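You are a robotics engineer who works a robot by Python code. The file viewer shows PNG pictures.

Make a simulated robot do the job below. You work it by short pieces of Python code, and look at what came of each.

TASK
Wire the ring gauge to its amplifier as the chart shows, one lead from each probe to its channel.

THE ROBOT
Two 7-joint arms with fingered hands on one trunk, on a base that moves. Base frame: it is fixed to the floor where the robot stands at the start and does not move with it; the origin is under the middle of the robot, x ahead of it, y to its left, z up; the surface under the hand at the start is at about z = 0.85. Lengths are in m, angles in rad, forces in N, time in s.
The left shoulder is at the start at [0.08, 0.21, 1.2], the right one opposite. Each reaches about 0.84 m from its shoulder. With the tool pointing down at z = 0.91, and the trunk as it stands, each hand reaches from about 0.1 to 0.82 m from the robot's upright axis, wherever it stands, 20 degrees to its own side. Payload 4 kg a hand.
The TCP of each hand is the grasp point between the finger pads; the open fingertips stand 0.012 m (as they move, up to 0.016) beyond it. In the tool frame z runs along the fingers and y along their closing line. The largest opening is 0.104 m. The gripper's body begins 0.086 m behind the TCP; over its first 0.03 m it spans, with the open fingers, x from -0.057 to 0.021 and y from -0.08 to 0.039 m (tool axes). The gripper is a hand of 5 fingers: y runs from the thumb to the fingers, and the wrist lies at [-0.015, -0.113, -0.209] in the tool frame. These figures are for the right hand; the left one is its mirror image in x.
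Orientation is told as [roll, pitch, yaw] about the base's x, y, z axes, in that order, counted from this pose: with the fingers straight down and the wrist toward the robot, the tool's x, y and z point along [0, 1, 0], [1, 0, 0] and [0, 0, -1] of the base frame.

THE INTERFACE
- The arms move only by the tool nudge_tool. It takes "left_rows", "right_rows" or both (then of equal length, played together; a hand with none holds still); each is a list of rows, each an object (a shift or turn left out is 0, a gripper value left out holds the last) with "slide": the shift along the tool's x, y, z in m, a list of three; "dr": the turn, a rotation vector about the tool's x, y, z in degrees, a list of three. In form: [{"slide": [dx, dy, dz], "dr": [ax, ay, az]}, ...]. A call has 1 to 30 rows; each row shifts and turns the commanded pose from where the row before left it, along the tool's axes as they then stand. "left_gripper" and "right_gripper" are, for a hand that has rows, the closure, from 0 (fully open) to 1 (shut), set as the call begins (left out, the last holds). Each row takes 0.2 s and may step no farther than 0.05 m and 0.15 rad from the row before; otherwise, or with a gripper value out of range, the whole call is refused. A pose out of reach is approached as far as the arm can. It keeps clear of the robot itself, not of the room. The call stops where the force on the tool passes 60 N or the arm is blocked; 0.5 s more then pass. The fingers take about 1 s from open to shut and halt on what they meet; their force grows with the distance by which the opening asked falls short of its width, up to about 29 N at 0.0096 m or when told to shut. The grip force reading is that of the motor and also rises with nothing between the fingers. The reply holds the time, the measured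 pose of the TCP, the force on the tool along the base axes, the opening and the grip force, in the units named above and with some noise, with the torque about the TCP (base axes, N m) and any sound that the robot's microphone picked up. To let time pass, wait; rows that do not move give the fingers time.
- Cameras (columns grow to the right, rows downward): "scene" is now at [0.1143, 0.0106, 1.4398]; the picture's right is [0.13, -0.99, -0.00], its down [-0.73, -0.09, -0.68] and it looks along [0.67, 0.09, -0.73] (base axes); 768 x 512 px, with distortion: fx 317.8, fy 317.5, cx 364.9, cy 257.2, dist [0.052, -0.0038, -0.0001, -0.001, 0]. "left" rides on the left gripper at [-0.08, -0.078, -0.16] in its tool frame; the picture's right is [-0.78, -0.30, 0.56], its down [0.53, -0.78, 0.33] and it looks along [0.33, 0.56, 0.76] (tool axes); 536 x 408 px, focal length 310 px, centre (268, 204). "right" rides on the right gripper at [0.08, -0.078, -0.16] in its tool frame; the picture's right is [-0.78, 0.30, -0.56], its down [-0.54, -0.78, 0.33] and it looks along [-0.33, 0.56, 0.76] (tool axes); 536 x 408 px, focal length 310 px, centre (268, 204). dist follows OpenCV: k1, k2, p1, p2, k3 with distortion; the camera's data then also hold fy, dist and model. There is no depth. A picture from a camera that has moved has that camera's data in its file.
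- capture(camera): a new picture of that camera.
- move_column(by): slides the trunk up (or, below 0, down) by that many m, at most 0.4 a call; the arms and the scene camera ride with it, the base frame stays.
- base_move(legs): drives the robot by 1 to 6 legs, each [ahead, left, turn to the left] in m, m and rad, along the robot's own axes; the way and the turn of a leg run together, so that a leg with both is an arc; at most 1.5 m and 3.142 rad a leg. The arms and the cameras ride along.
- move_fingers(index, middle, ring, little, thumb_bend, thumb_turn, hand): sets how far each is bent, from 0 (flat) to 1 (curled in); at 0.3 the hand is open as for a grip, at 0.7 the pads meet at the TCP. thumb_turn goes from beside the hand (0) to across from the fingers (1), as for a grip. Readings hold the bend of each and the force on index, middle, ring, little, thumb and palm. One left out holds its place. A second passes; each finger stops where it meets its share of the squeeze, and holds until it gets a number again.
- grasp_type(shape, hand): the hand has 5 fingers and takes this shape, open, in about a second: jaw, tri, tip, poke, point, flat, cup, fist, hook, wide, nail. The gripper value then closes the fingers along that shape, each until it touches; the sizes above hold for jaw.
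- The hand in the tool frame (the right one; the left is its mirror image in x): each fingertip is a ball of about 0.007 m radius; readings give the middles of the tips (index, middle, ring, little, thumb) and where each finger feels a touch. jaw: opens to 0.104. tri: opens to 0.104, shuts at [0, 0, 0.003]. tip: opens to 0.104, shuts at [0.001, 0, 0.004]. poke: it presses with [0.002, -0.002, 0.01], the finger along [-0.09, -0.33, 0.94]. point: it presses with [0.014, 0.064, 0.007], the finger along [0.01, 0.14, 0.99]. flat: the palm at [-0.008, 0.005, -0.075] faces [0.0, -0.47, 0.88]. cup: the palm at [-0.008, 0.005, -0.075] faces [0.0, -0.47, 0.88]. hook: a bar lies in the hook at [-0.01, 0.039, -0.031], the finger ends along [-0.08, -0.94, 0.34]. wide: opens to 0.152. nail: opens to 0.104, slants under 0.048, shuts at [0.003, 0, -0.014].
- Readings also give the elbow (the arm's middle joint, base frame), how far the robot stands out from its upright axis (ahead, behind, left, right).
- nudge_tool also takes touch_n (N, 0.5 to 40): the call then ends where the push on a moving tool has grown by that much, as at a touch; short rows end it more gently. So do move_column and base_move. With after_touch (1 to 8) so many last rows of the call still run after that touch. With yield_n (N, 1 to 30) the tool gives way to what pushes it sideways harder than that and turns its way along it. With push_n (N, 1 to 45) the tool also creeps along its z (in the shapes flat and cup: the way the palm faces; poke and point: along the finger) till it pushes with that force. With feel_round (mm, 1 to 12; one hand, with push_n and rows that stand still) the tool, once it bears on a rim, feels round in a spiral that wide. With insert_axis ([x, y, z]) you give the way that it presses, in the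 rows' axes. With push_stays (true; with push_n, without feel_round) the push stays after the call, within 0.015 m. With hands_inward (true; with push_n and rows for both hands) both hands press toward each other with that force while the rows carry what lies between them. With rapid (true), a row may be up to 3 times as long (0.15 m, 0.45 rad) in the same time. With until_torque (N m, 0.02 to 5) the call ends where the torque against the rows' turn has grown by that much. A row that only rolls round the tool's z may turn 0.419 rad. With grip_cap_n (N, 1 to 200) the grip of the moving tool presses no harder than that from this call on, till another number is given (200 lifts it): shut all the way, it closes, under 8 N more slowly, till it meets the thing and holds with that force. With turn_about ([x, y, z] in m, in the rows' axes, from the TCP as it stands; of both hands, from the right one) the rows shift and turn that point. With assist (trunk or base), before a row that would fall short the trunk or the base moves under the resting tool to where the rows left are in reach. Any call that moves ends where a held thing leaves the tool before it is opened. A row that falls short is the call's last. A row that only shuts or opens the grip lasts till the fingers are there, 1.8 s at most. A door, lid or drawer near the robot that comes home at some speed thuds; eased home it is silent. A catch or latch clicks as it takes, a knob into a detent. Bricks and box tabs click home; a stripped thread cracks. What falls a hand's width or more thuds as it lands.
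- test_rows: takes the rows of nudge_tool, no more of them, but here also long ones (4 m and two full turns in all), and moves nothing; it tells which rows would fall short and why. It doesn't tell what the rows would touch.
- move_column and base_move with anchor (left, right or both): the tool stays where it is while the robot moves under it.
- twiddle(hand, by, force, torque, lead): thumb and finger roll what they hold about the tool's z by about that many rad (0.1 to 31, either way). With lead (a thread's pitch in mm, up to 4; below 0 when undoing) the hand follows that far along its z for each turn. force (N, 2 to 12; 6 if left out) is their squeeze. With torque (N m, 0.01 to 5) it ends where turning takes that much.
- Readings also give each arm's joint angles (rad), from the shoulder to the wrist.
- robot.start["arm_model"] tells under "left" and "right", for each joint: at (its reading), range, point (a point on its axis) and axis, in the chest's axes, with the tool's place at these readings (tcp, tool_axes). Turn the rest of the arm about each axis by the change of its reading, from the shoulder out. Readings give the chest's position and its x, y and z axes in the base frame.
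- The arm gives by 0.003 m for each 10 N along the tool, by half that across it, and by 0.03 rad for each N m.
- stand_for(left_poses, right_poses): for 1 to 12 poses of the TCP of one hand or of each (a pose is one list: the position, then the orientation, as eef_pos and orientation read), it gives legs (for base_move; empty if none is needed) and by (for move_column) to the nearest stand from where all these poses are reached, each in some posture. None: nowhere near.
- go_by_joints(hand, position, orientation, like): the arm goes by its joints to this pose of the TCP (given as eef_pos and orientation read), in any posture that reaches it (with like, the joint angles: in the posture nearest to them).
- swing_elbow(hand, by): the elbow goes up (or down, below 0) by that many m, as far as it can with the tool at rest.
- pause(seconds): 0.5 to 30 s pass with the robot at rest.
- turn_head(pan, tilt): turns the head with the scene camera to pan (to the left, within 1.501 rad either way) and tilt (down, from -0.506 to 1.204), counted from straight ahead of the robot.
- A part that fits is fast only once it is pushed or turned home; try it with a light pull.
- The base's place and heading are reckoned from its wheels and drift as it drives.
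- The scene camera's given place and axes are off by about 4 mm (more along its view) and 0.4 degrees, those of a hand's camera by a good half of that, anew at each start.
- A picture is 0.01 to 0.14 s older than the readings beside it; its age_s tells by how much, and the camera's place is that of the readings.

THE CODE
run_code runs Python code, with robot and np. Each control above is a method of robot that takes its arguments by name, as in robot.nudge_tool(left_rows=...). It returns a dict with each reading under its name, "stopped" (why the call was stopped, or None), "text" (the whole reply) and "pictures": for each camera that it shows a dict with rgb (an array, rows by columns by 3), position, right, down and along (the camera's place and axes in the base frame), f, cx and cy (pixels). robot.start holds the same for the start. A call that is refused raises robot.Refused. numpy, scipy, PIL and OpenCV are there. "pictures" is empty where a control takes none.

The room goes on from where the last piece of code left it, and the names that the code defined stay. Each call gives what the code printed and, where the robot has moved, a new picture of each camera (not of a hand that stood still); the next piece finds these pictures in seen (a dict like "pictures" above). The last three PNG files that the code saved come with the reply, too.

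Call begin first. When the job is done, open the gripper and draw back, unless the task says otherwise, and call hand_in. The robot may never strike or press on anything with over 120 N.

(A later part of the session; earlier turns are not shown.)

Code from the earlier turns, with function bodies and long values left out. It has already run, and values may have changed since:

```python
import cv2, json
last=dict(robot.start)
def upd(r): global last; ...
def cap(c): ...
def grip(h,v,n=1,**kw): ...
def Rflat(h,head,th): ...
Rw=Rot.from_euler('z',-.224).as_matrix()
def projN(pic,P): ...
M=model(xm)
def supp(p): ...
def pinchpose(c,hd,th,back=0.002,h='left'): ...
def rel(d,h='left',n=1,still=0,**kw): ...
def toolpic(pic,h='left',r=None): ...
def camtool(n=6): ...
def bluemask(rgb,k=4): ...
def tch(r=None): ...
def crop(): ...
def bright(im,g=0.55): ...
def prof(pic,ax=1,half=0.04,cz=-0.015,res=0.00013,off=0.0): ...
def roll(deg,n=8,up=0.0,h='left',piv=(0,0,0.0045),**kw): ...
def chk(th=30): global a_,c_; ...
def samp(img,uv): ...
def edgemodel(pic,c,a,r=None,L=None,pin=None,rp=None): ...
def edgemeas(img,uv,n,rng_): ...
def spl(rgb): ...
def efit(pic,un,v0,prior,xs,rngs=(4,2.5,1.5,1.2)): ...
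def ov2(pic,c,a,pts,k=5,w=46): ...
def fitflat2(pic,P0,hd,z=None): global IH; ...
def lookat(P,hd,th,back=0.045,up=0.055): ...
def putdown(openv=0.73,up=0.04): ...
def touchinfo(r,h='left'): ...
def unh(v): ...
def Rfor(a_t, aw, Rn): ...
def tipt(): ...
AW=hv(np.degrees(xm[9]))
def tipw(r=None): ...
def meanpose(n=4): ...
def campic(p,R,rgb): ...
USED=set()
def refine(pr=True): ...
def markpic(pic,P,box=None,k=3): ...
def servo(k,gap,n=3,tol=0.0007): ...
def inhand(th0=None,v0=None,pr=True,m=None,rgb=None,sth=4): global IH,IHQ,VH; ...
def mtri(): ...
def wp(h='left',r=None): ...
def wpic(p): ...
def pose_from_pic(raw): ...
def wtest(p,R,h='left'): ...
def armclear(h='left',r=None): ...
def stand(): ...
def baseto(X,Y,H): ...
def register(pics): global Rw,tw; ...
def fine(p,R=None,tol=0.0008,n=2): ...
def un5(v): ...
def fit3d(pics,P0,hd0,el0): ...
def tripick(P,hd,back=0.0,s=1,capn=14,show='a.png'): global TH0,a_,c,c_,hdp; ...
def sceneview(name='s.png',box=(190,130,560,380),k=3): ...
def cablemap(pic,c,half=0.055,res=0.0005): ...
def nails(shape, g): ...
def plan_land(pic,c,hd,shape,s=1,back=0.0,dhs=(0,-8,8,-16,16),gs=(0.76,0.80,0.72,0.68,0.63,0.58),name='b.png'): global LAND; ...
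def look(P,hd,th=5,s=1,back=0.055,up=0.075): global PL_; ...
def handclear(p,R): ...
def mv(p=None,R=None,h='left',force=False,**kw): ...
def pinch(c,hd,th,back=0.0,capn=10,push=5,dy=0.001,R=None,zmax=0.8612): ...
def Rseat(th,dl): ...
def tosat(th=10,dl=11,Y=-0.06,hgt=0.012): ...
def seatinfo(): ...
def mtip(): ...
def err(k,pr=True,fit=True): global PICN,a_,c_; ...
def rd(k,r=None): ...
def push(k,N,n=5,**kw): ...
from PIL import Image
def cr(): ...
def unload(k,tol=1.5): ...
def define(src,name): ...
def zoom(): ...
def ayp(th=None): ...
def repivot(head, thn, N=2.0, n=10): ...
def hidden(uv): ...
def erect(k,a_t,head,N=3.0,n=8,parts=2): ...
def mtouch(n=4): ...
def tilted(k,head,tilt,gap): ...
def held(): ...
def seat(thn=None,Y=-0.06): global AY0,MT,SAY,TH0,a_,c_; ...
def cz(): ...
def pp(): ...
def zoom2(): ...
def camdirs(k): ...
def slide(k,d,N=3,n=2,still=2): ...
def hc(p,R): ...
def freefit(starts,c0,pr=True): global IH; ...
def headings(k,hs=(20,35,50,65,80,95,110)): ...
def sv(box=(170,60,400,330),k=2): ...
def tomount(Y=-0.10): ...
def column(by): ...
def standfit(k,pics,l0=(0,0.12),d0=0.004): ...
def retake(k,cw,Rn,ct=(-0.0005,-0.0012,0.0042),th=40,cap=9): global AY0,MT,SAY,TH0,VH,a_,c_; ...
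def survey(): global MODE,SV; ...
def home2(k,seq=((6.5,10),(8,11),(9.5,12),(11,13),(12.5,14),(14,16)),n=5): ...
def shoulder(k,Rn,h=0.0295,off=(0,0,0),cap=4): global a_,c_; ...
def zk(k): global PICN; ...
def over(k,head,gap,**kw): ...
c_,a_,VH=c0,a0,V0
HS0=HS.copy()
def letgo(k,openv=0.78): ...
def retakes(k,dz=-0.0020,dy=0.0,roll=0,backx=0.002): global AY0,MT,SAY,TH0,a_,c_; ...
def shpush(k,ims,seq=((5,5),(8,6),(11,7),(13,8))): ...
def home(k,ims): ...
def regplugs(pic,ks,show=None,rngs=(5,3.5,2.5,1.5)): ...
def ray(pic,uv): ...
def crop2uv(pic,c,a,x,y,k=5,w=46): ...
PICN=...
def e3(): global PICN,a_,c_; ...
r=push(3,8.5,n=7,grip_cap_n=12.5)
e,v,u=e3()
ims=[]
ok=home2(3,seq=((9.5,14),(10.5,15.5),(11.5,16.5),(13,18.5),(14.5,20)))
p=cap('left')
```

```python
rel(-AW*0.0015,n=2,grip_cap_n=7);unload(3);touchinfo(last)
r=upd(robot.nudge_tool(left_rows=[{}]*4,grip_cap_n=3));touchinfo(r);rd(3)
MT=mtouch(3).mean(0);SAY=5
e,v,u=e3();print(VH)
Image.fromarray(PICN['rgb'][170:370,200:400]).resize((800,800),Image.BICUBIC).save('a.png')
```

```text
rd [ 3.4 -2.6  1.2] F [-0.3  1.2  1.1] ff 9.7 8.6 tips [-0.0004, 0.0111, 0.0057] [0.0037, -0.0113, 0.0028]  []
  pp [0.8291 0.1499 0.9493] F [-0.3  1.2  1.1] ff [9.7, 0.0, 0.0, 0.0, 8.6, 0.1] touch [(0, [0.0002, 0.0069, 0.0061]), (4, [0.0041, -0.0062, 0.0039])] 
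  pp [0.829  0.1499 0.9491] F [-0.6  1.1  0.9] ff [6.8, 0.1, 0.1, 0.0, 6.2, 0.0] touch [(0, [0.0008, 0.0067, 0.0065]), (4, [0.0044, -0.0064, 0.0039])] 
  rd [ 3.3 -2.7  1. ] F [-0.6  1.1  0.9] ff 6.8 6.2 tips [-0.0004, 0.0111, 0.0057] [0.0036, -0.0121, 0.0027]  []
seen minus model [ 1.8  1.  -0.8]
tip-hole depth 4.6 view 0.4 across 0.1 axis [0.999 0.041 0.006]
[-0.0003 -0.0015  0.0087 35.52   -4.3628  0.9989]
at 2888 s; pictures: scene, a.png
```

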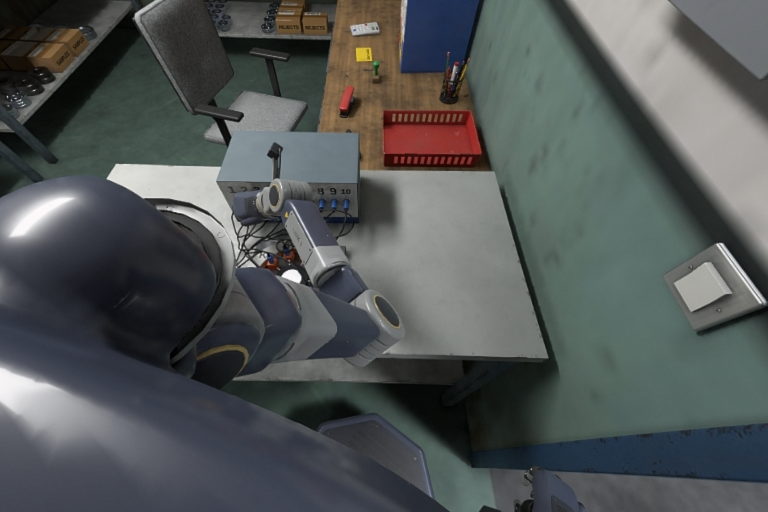

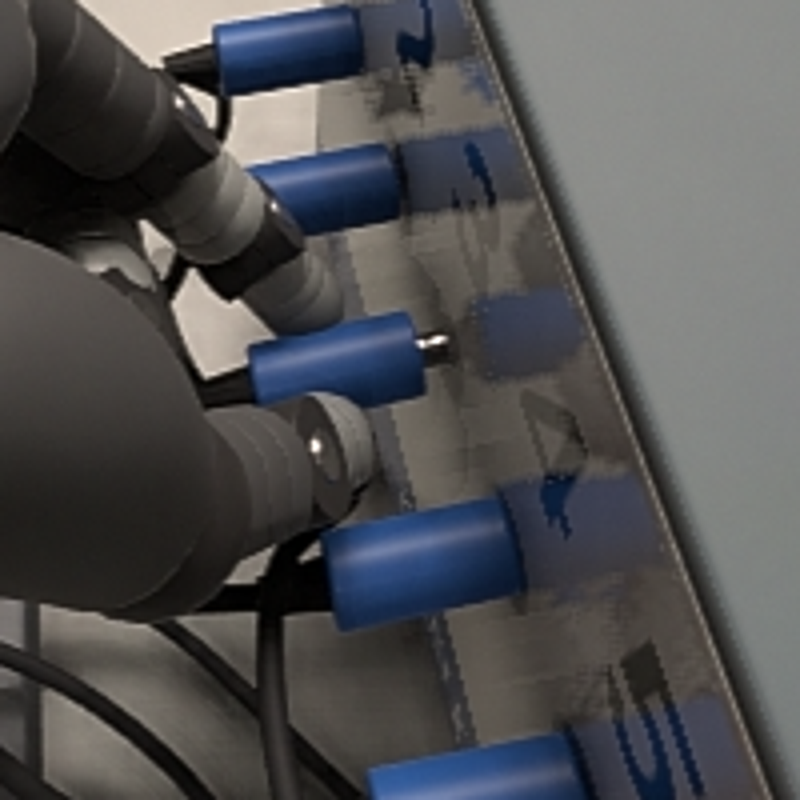

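```python
r=push(3,6,n=5,grip_cap_n=10);touchinfo(r)
r=push(3,8,n=5,grip_cap_n=12);touchinfo(r)
e,v,u=e3();print(VH)
Image.fromarray(PICN['rgb'][170:370,200:400]).resize((800,800),Image.BICUBIC).save('a.png')
```

```text
rd [ 7.7 -0.2 -0.9] F [-3.7  1.1  1.3] ff 12.8 12.0 tips [-0.0004, 0.0111, 0.0057] [0.0053, -0.0113, 0.0027]  []
  pp [0.8339 0.1504 0.9479] F [-3.7  1.1  1.3] ff [12.8, 0.0, 0.1, 0.1, 12.0, 0.0] touch [(0, [0.0009, 0.0071, 0.0053]), (4, [0.0042, -0.0062, 0.0037])] 
  rd [ 6.5  0.5 -2.2] F [-6.8  1.5  1.6] ff 12.7 11.8 tips [-0.0065, 0.0098, 0.0057] [0.0046, -0.0095, 0.0031]  []
  pp [0.8327 0.1509 0.9467] F [-6.8  1.5  1.6] ff [12.7, 0.0, 0.0, 0.0, 11.8, 0.0] touch [(0, [-0.004, 0.0074, 0.0069]), (4, [0.0038, -0.0041, 0.004])] 
seen minus model [0.4 0.5 0.3]
tip-hole depth 4.1 view -0.4 across 0.1 axis [ 0.996 -0.088  0.006]
[  0.0001  -0.0002   0.0077  35.1954 -12.1875   0.9987]
at 2890 s; pictures: scene, a.png
```

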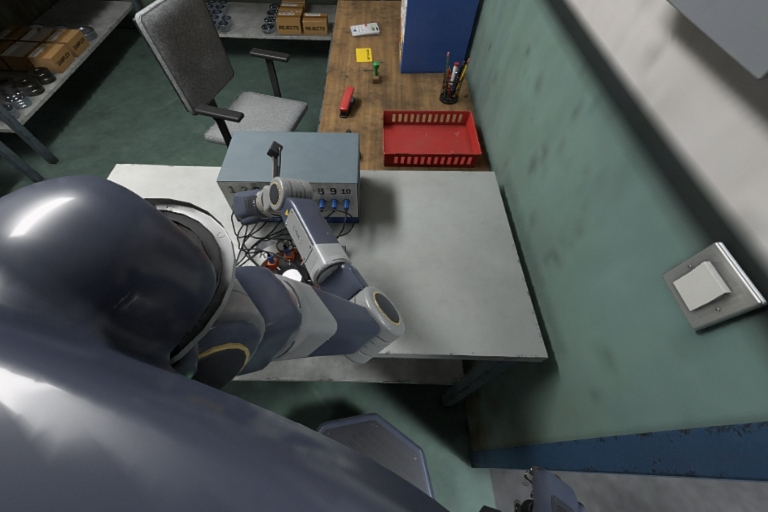

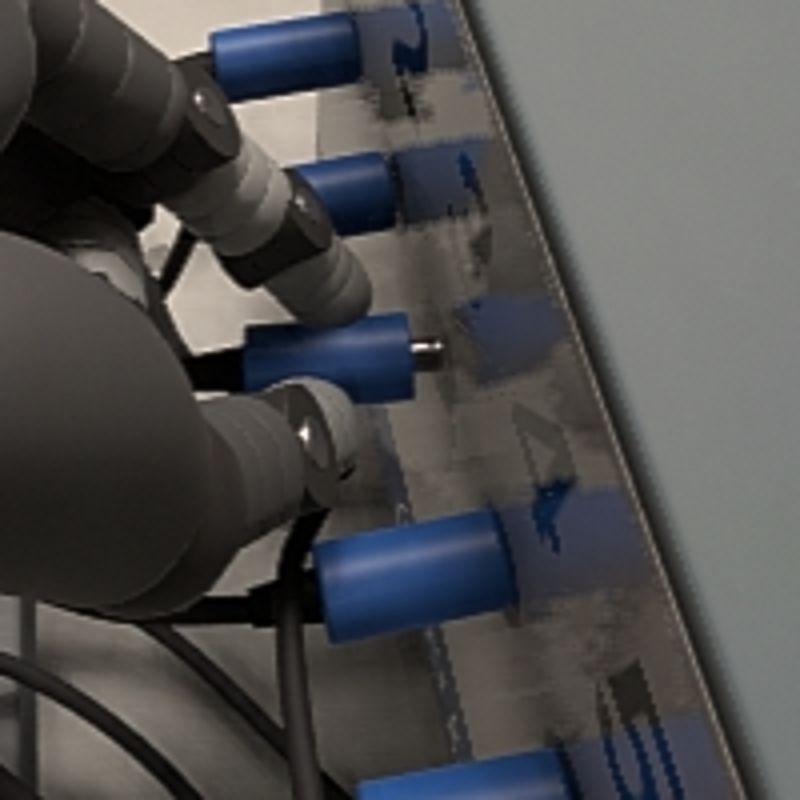

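```python
rel(-AW*0.0015,n=2,grip_cap_n=5);unload(3);touchinfo(last)
r=grip('left',0.83,n=3);touchinfo(r);print(r['left_fingertips'])
rel([-0.006,0,0.0005],n=2,still=1);touchinfo(last)
p,R,pic=refine(pr=False);PICN=pic;vv=regplugs(pic,[1,4,5])
Image.fromarray(pic['rgb'][170:370,200:400]).resize((800,800),Image.BICUBIC).save('b.png')
c,a=standfit(3,[pic],l0=(-0.1,0),d0=0.004)
```

```text
rd [ 6.1 -3.3  1.1] F [-0.7  0.9  2.4] ff 8.6 7.7 tips [-0.001, 0.0114, 0.0053] [0.0038, -0.0108, 0.004]  []
  pp [0.8333 0.1491 0.9491] F [-0.7  0.9  2.4] ff [8.6, 0.1, 0.0, 0.0, 7.7, 0.1] touch [(0, [0.0, 0.0072, 0.0071]), (4, [0.0046, -0.0054, 0.0055])] 
  pp [0.8328 0.1508 0.9481] F [-1.5  1.2  1.1] ff [0.0, 0.0, 0.1, 0.0, 2.1, 0.0] touch [(4, [0.0015, -0.0248, 0.0026])] 
[[0.0, 0.0155, 0.0039], [0.0092, -0.0043, -0.048], [0.025, -0.0071, -0.0555], [0.0358, -0.0083, -0.0612], [-0.0017, -0.0172, 0.0037]]
  pp [0.8292 0.1496 0.9485] F [-0.3  1.6  1.1] ff [0.0, 0.1, 0.1, 0.0, 1.7, 0.0] touch [(4, [0.0025, -0.0254, 0.0026])] 
seen minus model [1.2 0.8 0.9]
stand lean [-2.0216 -1.8807] depth 0.004964815215792876 off [0.     0.0009] c [0.8346 0.1508 0.944 ]
at 2896 s; pictures: scene, left, b.png, a.png
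```

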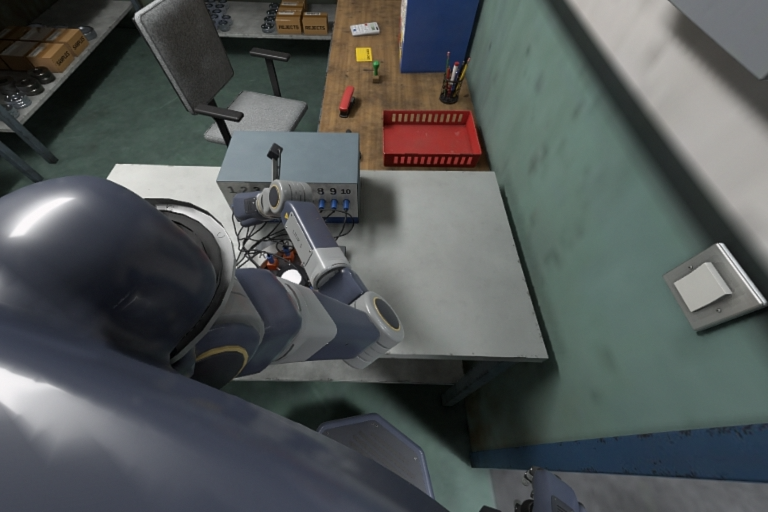

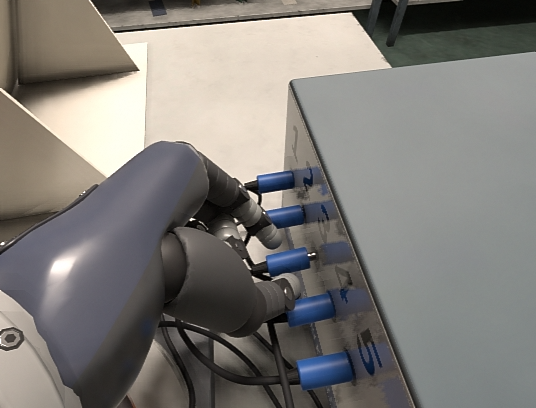

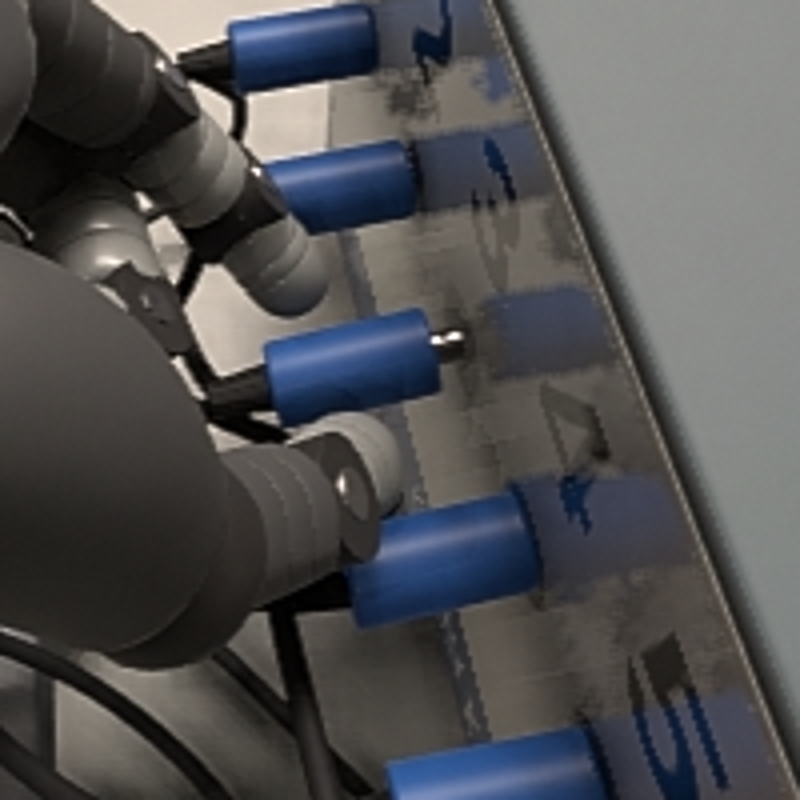

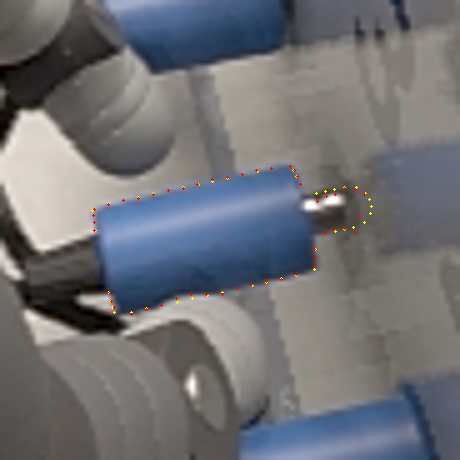

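```python
rel([-0.004,0.0015,0.001],n=2);touchinfo(last)
shoulder(3,Rflat('left',0,38),h=0.028,off=[0,0,-0.0013])
p=cap('left');print(last['left_fingertips'])
Image.fromarray(p['rgb'][170:370,200:400]).resize((800,800),Image.BICUBIC).save('b.png')
```

```text
pp [0.8247 0.1506 0.9504] F [ 0.8 -0.2  0.3] ff [0.0, 0.0, 0.1, 0.1, 0.5, 0.0] touch [(4, [0.0015, -0.026, 0.0051])] 
  pp [0.8146 0.1514 0.9423] F [-0.5 -0.3  0.3] ff [2.8, 0.0, 0.0, 0.1, 3.5, 0.0] touch [(0, [-0.0012, 0.0041, 0.0045]), (4, [-0.0018, -0.0023, 0.0049])] 
  rd [ 7.4 -0.1 -2.4] F [-0.5 -0.3  0.3] ff 2.8 3.5 tips [-0.0005, 0.0089, 0.0038] [0.0003, -0.0089, 0.0032]  []
[[-0.0005, 0.0089, 0.0038], [0.008, -0.004, -0.0521], [0.0249, -0.0074, -0.06], [0.0361, -0.0067, -0.0663], [0.0003, -0.0089, 0.0032]]
at 2900 s; pictures: scene, left, b.png
```

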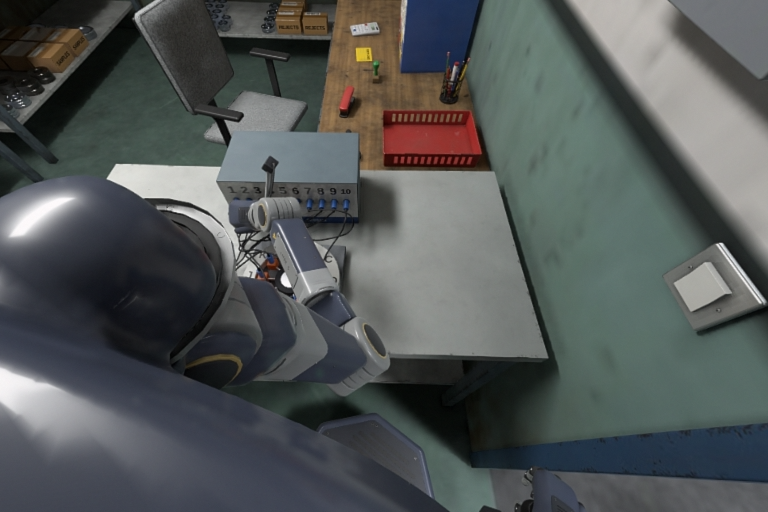

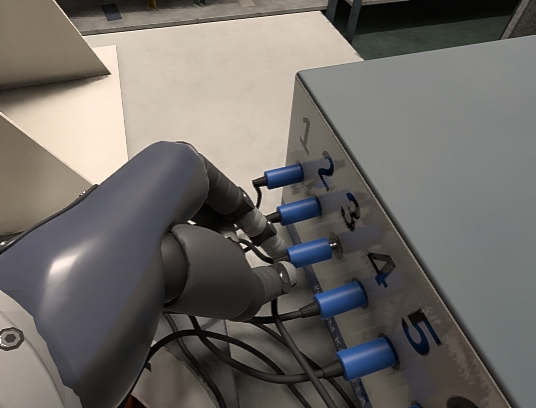

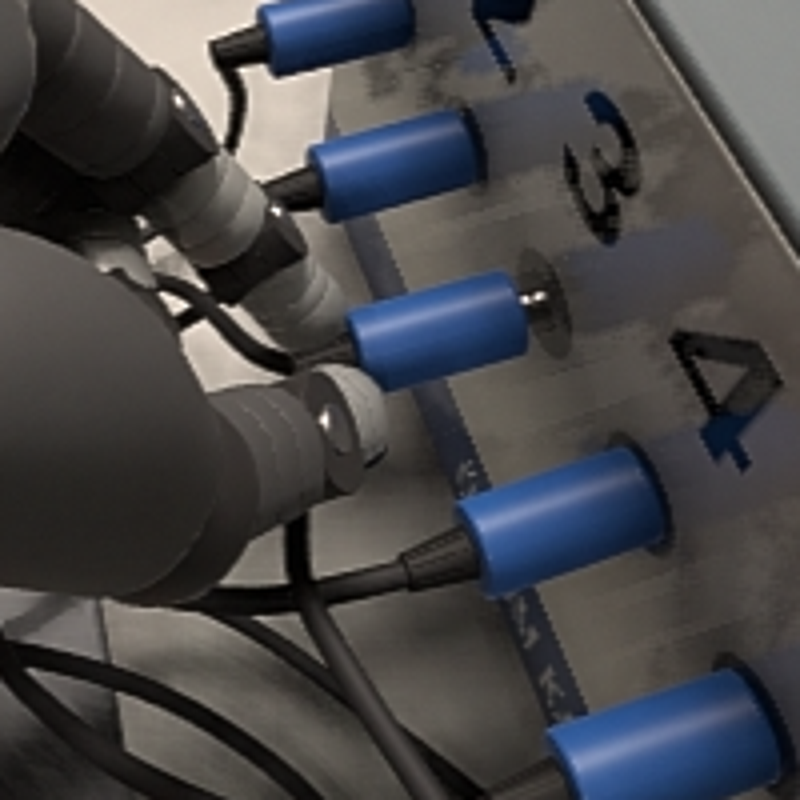

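```python
ims=[];ok=False
for N,cp in ((5,5),(8,6),(11,7),(13,8)):
    r=push(3,N,n=5,grip_cap_n=cp);touchinfo(r)
    t=np.array(r['left_fingertips']);F=Rw@r['left_mean force'];Fl=np.linalg.norm(F-AW*(F@AW))
    if 'heard' in r: ok=True;break
    if Fl>4.5 or t[0][1]-t[4][1]<0.012: print('off');break
print(ok)
p=cap('left')
Image.fromarray(p['rgb'][170:370,200:400]).resize((800,800),Image.BICUBIC).save('b.png')
```

```text
rd [ 8.2  2.5 -1.6] F [-3.7 -0.1  0.2] ff 7.4 5.7 tips [-0.0012, 0.0087, 0.0054] [0.0006, -0.0082, 0.0036]  []
  pp [0.8154 0.1539 0.9432] F [-3.7 -0.1  0.2] ff [7.4, 0.0, 0.0, 0.0, 5.7, 0.1] touch [(0, [-0.0018, 0.0056, 0.0063]), (4, [0.0004, -0.0028, 0.0053])] 
  rd [ 9.5  1.7 -2.8] F [-6.7  0.7  0.4] ff 8.9 7.1 tips [-0.0011, 0.0082, 0.0046] [0.0021, -0.0078, 0.0024]  []
  pp [0.8167 0.153  0.9421] F [-6.7  0.7  0.4] ff [8.9, 0.0, 0.0, 0.1, 7.1, 0.1] touch [(0, [-0.0016, 0.004, 0.0059]), (4, [0.0013, -0.0028, 0.0054])] 
  rd [10.   4.  -1.4] F [-9.   0.6  0.4] ff 11.1 8.5 tips [-0.0003, 0.0092, 0.0052] [0.0021, -0.0077, 0.0038]  []
  pp [0.8172 0.1554 0.9435] F [-9.   0.6  0.4] ff [11.1, 0.0, 0.0, 0.0, 8.5, 0.0] touch [(0, [-0.0012, 0.005, 0.0069]), (4, [0.0014, -0.0032, 0.0049])] 
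  rd [11.   4.3 -0.6] F [-11.8   0.3   1. ] ff 12.0 8.6 tips [-0.0003, 0.0092, 0.0052] [0.0031, -0.0069, 0.003]  []
  pp [0.8182 0.1555 0.9445] F [-11.8   0.3   1. ] ff [12.0, 0.1, 0.0, 0.1, 8.6, 0.0] touch [(0, [-0.0013, 0.0061, 0.0073]), (4, [0.0008, -0.0026, 0.0054])] 
False
at 2906 s; pictures: scene, left, b.png
```

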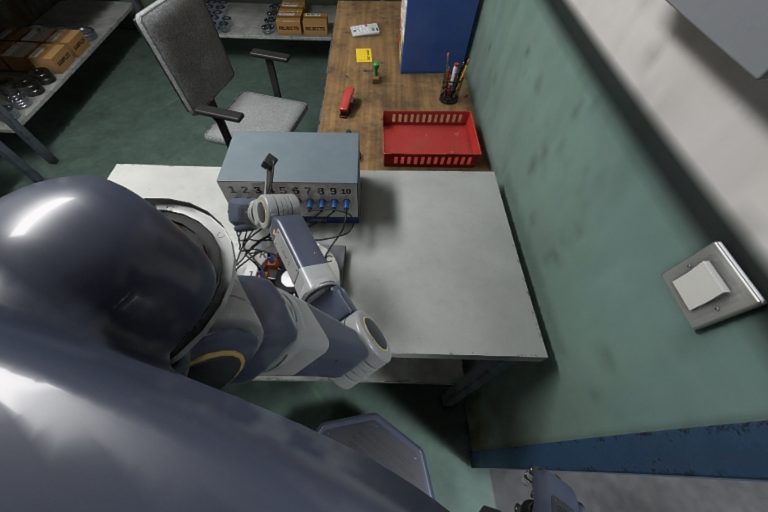

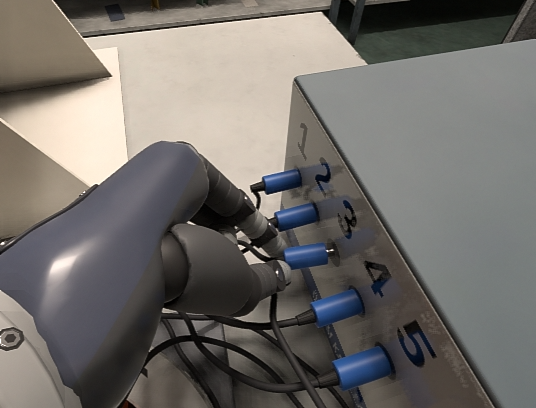

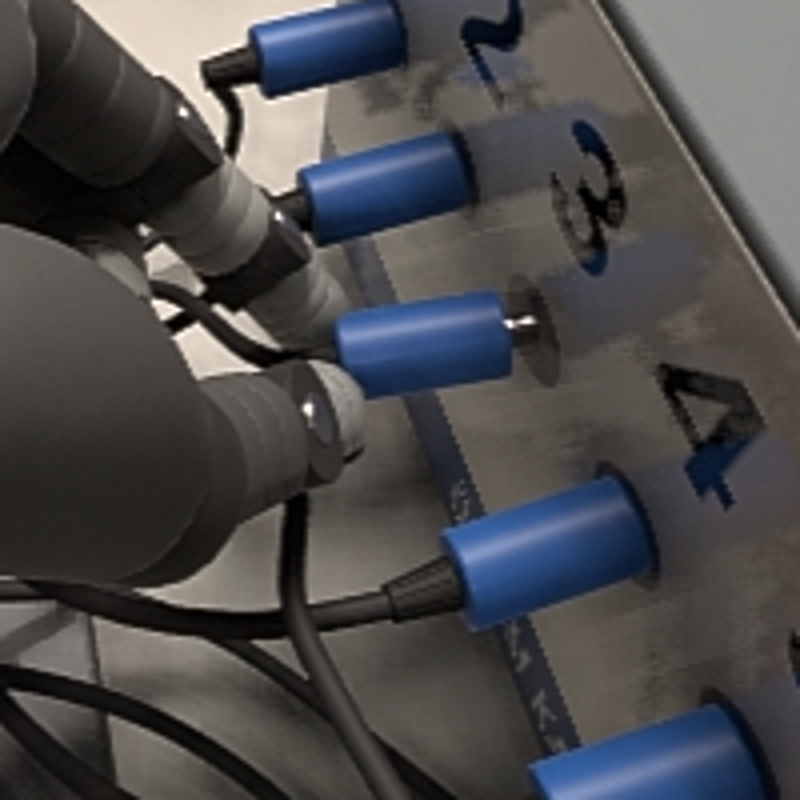

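```python
ims=[]
for i in range(2):
    r=slide(3,[0,-0.002,-0.0003],N=13,n=2,still=2);touchinfo(r);ims.append(cv2.resize(cap('left')['rgb'][190:330,230:370],(560,560),interpolation=cv2.INTER_CUBIC))
    t=np.array(r['left_fingertips']);F=Rw@r['left_mean force'];Fl=np.linalg.norm(F-AW*(F@AW))
    if 'heard' in r: print('HEARD',r['heard']);break
    if Fl>5.5 or t[0][1]-t[4][1]<0.012: print('  off');break
Image.fromarray(np.hstack(ims)).save('b.png')
```

```text
rd [10.   2.8 -1.2] F [-12.1   2.3   1.1] ff 15.2 8.4 tips [-0.0003, 0.0092, 0.0052] [0.0027, -0.0058, 0.003]  []
  pp [0.8172 0.1539 0.9437] F [-12.1   2.3   1.1] ff [15.2, 0.0, 0.0, 0.0, 8.4, 0.0] touch [(0, [-0.0023, 0.0068, 0.0072]), (4, [0.0008, -0.002, 0.0055])] 
  rd [ 9.7  2.4 -0.2] F [-13.1   2.9   0.3] ff 16.3 9.0 tips [-0.0007, 0.0094, 0.0047] [0.002, -0.0058, 0.0024]  []
  pp [0.8169 0.1534 0.9448] F [-13.1   2.9   0.3] ff [16.3, 0.0, 0.0, 0.1, 9.0, 0.0] touch [(0, [-0.0035, 0.0076, 0.0073]), (4, [0.0002, -0.0021, 0.0047])]
at 2908 s; pictures: scene, b.png
```

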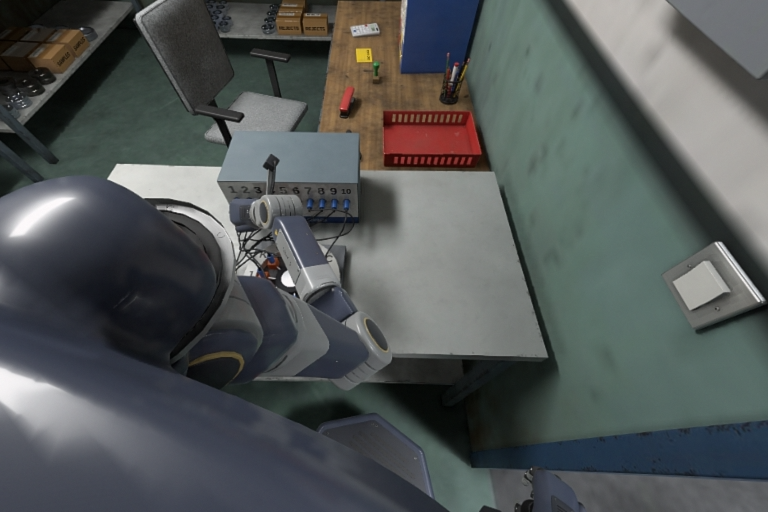

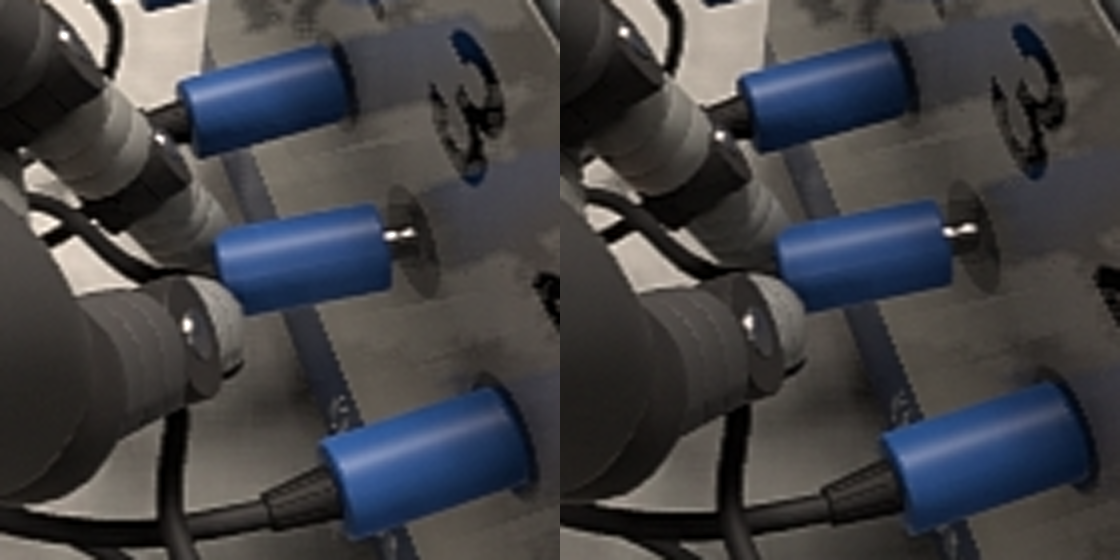

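```python
p,R,pic=refine(pr=False);vv=regplugs(pic,[1,4,5]);c,a=standfit(3,[pic],l0=(0,0.1),d0=0.004)
ims=[]
for i in range(2):
    r=slide(3,[0,-0.002,0],N=13,n=2,still=2);touchinfo(r);ims.append(cv2.resize(cap('left')['rgb'][190:330,230:370],(560,560),interpolation=cv2.INTER_CUBIC))
    t=np.array(r['left_fingertips']);F=Rw@r['left_mean force'];Fl=np.linalg.norm(F-AW*(F@AW))
    if 'heard' in r: print('HEARD',r['heard']);break
    if Fl>5.5 or t[0][1]-t[4][1]<0.012: print('  off');break
Image.fromarray(np.hstack(ims)).save('b.png')
```

```text
seen minus model [ 1.9 -0.3  0.6]
stand lean [-9.0756  8.8486] depth 0.005129283865793148 off [-0.      0.0001] c [0.8352 0.1531 0.942 ]
  rd [10.3 -1.  -1.8] F [-13.    3.1  -0. ] ff 15.2 5.6 tips [-0.0009, 0.0116, 0.0047] [0.002, -0.0058, 0.0024]  []
  pp [0.8175 0.1499 0.9432] F [-13.    3.1  -0. ] ff [15.2, 0.0, 0.1, 0.0, 5.6, 0.0] touch [(0, [-0.0031, 0.0089, 0.0068]), (4, [0.0006, -0.0003, 0.0053])] 
  rd [ 9.5 -1.1 -2.8] F [-13.1   4.    0.6] ff 15.5 4.8 tips [0.0004, 0.011, 0.0063] [0.002, -0.0058, 0.0024]  []
  pp [0.8167 0.1498 0.9422] F [-13.1   4.    0.6] ff [15.5, 0.1, 0.1, 0.1, 4.8, 0.1] touch [(0, [-0.0028, 0.0078, 0.0067]), (4, [0.001, -0.0007, 0.004])]
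at 2911 s; pictures: scene, left, a.png, b.png
```

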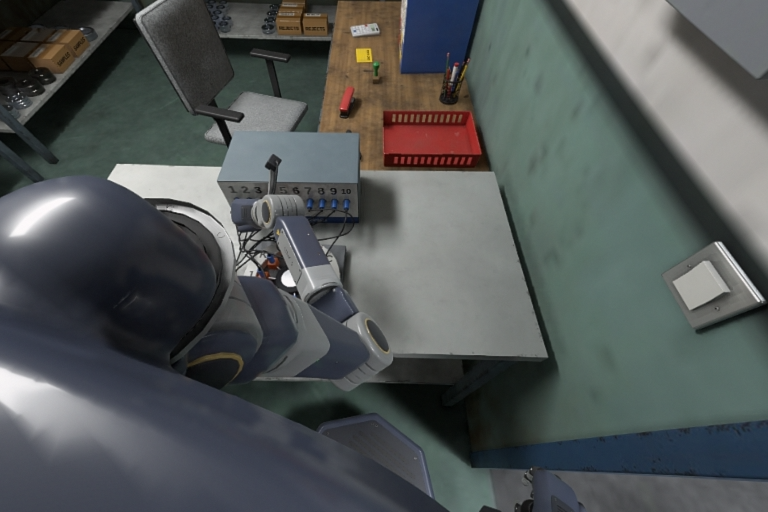

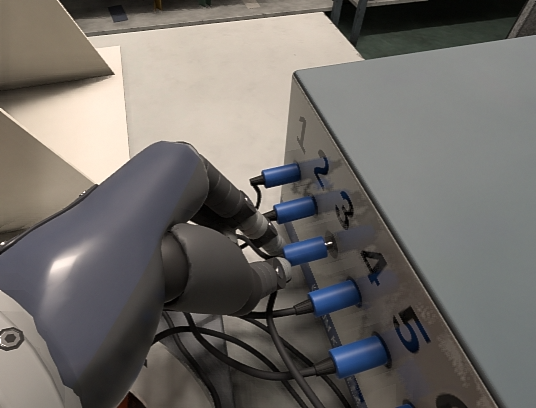

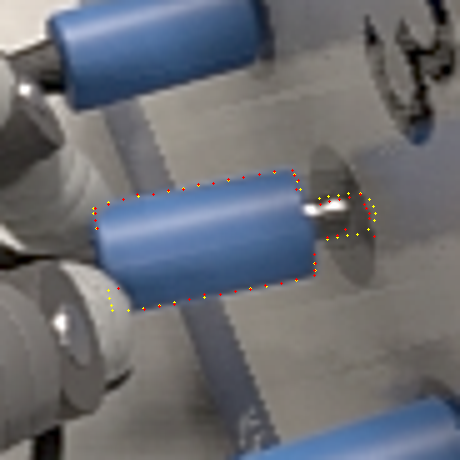

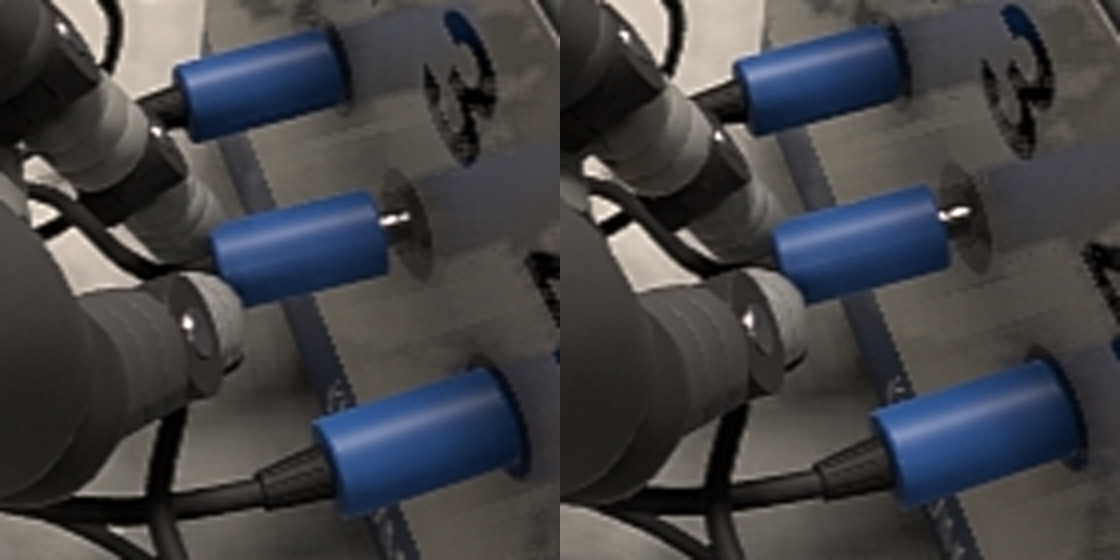

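```python
ims=[]
for i in range(3):
    r=slide(3,[0,-0.0003,0.002],N=14,n=2,still=2);touchinfo(r);ims.append(cv2.resize(cap('left')['rgb'][190:330,230:370],(420,420),interpolation=cv2.INTER_CUBIC))
    t=np.array(r['left_fingertips']);F=Rw@r['left_mean force'];Fl=np.linalg.norm(F-AW*(F@AW))
    if 'heard' in r: print('HEARD',r['heard']);break
    if Fl>6 or t[0][1]-t[4][1]<0.012: print('  off');break
p,R,pic=refine(pr=False);vv=regplugs(pic,[1,4,5]);c,a=standfit(3,[pic],l0=(0,0.0),d0=0.006)
Image.fromarray(np.hstack(ims)).save('b.png')
```

```text
rd [10.5 -2.   0.2] F [-13.4   3.2  -0.5] ff 15.4 4.8 tips [0.0004, 0.011, 0.0063] [0.002, -0.0058, 0.0024]  []
  pp [0.8177 0.1488 0.9451] F [-13.4   3.2  -0.5] ff [15.4, 0.0, 0.1, 0.0, 4.8, 0.0] touch [(0, [-0.0025, 0.0077, 0.0076]), (4, [0.0002, 0.0005, 0.004])] 
  rd [13.3 -3.6  2.7] F [-10.3   2.5   0.4] ff 15.4 7.4 tips [-0.0006, 0.01, 0.0049] [0.0012, -0.0053, 0.0037]  [('heard', 'snap')]
  pp [0.8205 0.1474 0.9475] F [-10.3   2.5   0.4] ff [15.4, 0.0, 0.0, 0.0, 7.4, 0.0] touch [(0, [-0.0019, 0.0077, 0.0084]), (4, [0.0016, 0.0002, 0.0064])] 
HEARD snap
seen minus model [ 2.1  0.2 -0.4]
stand lean [-7.8057  2.4472] depth 0.011821510133541373 off [0.     0.0001] c [0.8416 0.1509 0.9433]
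at 2913 s; pictures: scene, left, a.png, b.png
```

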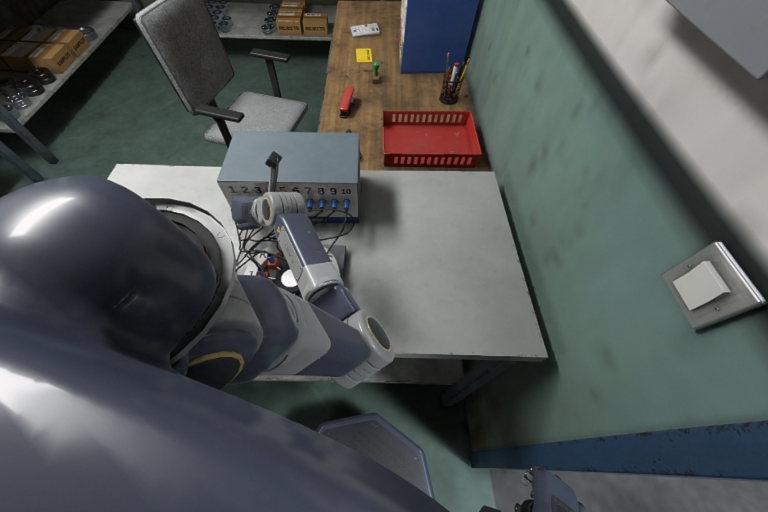

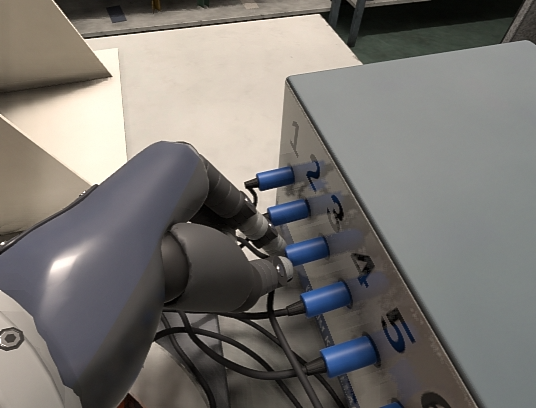

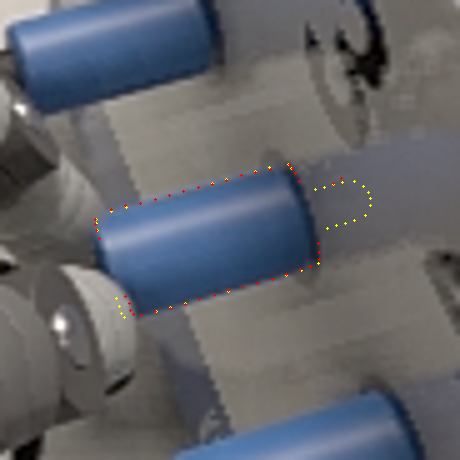

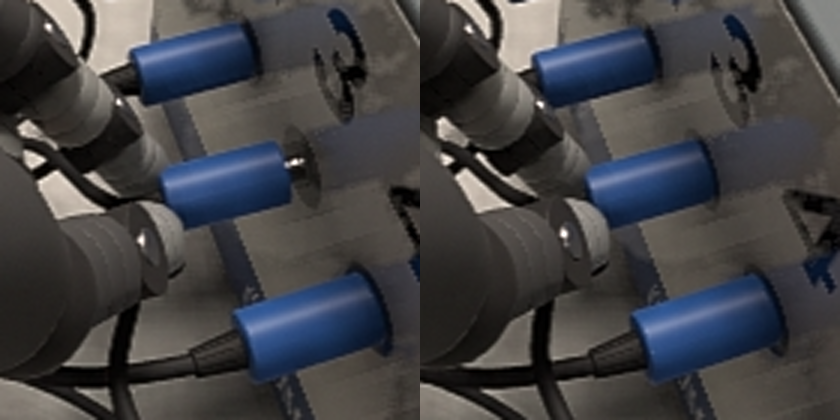

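```python
push(3,12);USED.add(3)
rel(-AW*0.002+np.array([0,0.0015,-0.001]),n=2,grip_cap_n=5);unload(3)
r=grip('left',0.86,n=3);touchinfo(r)
R=wp()[1]
r=rel(-R[:,2]*0.02,n=4,touch_n=4);touchinfo(r)
r=rel(-R[:,2]*0.015,n=3,touch_n=4);touchinfo(r)
```

```text
rd [13.4 -4.   2.9] F [-10.9   2.3   1.7] ff 13.5 6.1 tips [-0.0011, 0.01, 0.0058] [0.0012, -0.0053, 0.0037]  []
  rd [12.3 -4.7  2.8] F [-0.3  2.6  2.2] ff 8.6 4.5 tips [-0.0012, 0.0096, 0.0055] [0.0003, -0.0057, 0.004]  []
  pp [0.8193 0.1449 0.946 ] F [-0.4  1.3  1.1] ff [0.2, 0.1, 0.1, 0.0, 0.3, 0.0] touch [(4, [-0.0026, -0.0225, 0.0047])] 
  pp [0.8067 0.1448 0.9597] F [-0.1 -0.9  0.6] ff [0.0, 0.0, 0.0, 0.0, 0.0, 0.0] touch [] 
  pp [0.7964 0.1451 0.9731] F [-0.7 -0.1  0.1] ff [0.0, 0.0, 0.1, 0.1, 0.1, 0.0] touch []
at 2922 s; pictures: scene, left
```

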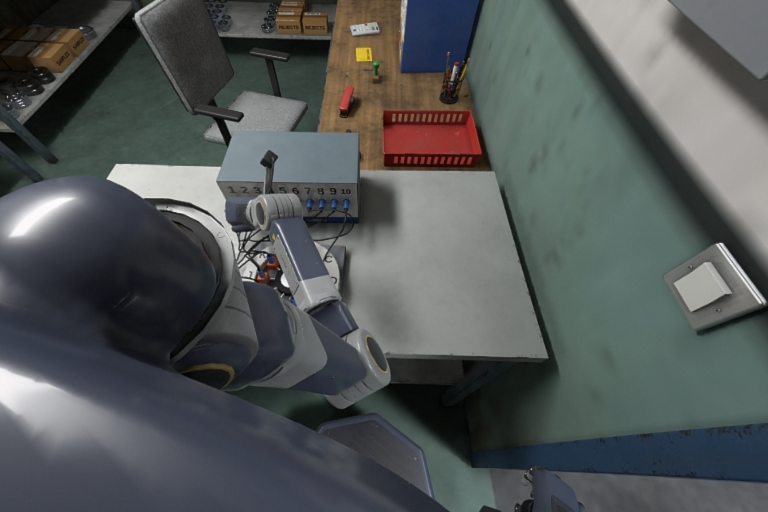

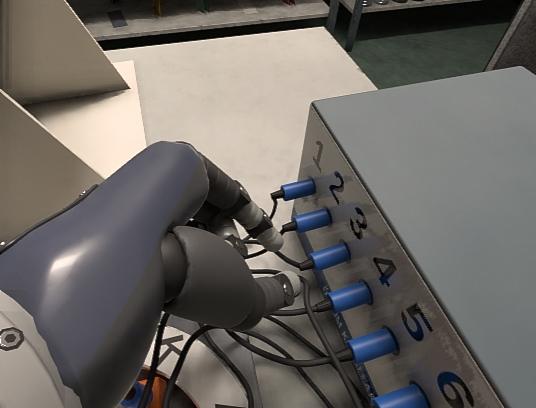

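```python
r=rel([-0.008,-0.01,0.04],n=4,touch_n=4);touchinfo(r)
r=rel([0.005,-0.02,0.05],n=4,touch_n=4);touchinfo(r)
```

```text
pp [0.7897 0.1349 1.0138] F [-0.5 -1.  -0.6] ff [0.1, 0.1, 0.1, 0.0, 0.0, 0.0] touch [] 
  pp [0.7944 0.1178 1.0637] F [-0.5 -0.8 -0.3] ff [0.0, 0.1, 0.0, 0.0, 0.0, 0.0] touch [] 
    kw.setdefault('minclr',MINC)
    return mv0(p,R,h=h,**kw)

at 2926 s; pictures: scene, left
```

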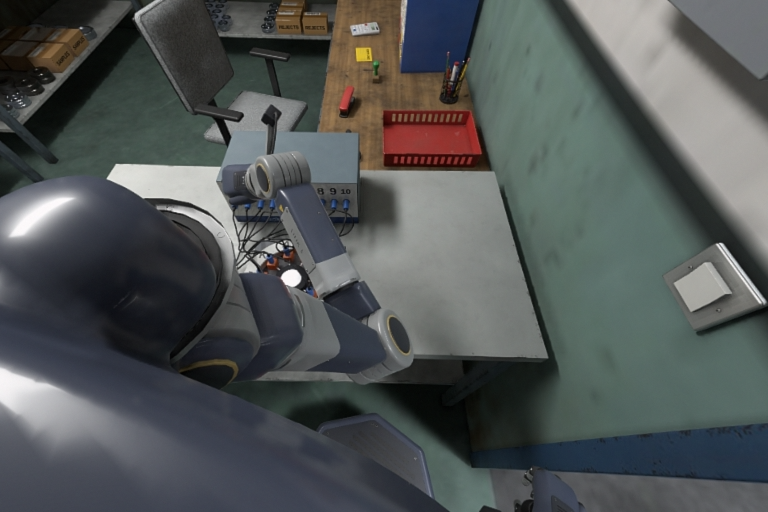

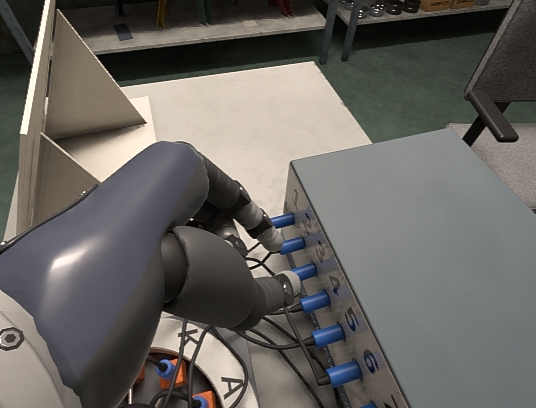

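```python
HS=HS0.copy()
mv([0.80,0.03,1.07],Rflat('left',0,38),q=True)
p,R,P1=refine(pr=False)
for k in range(1,11):
    uv=projN(P1,M[k]-AW*0.013);print(k,np.round(uv))
Image.fromarray(P1['rgb']).resize((1072,816),Image.BICUBIC).save('a.png')
mv([0.80,-0.07,1.05],Rflat('left',0,38),q=True)
p,R,P2=refine(pr=False)
Image.fromarray(P2['rgb']).resize((1072,816),Image.BICUBIC).save('b.png')
```

```text
1 [253. 169.]
2 [260. 187.]
3 [268. 208.]
4 [276. 230.]
5 [285. 255.]
6 [296. 283.]
7 [307. 314.]
8 [320. 350.]
9 [335. 390.]
10 [353. 436.]
at 2929 s; pictures: scene, left, a.png, b.png
```

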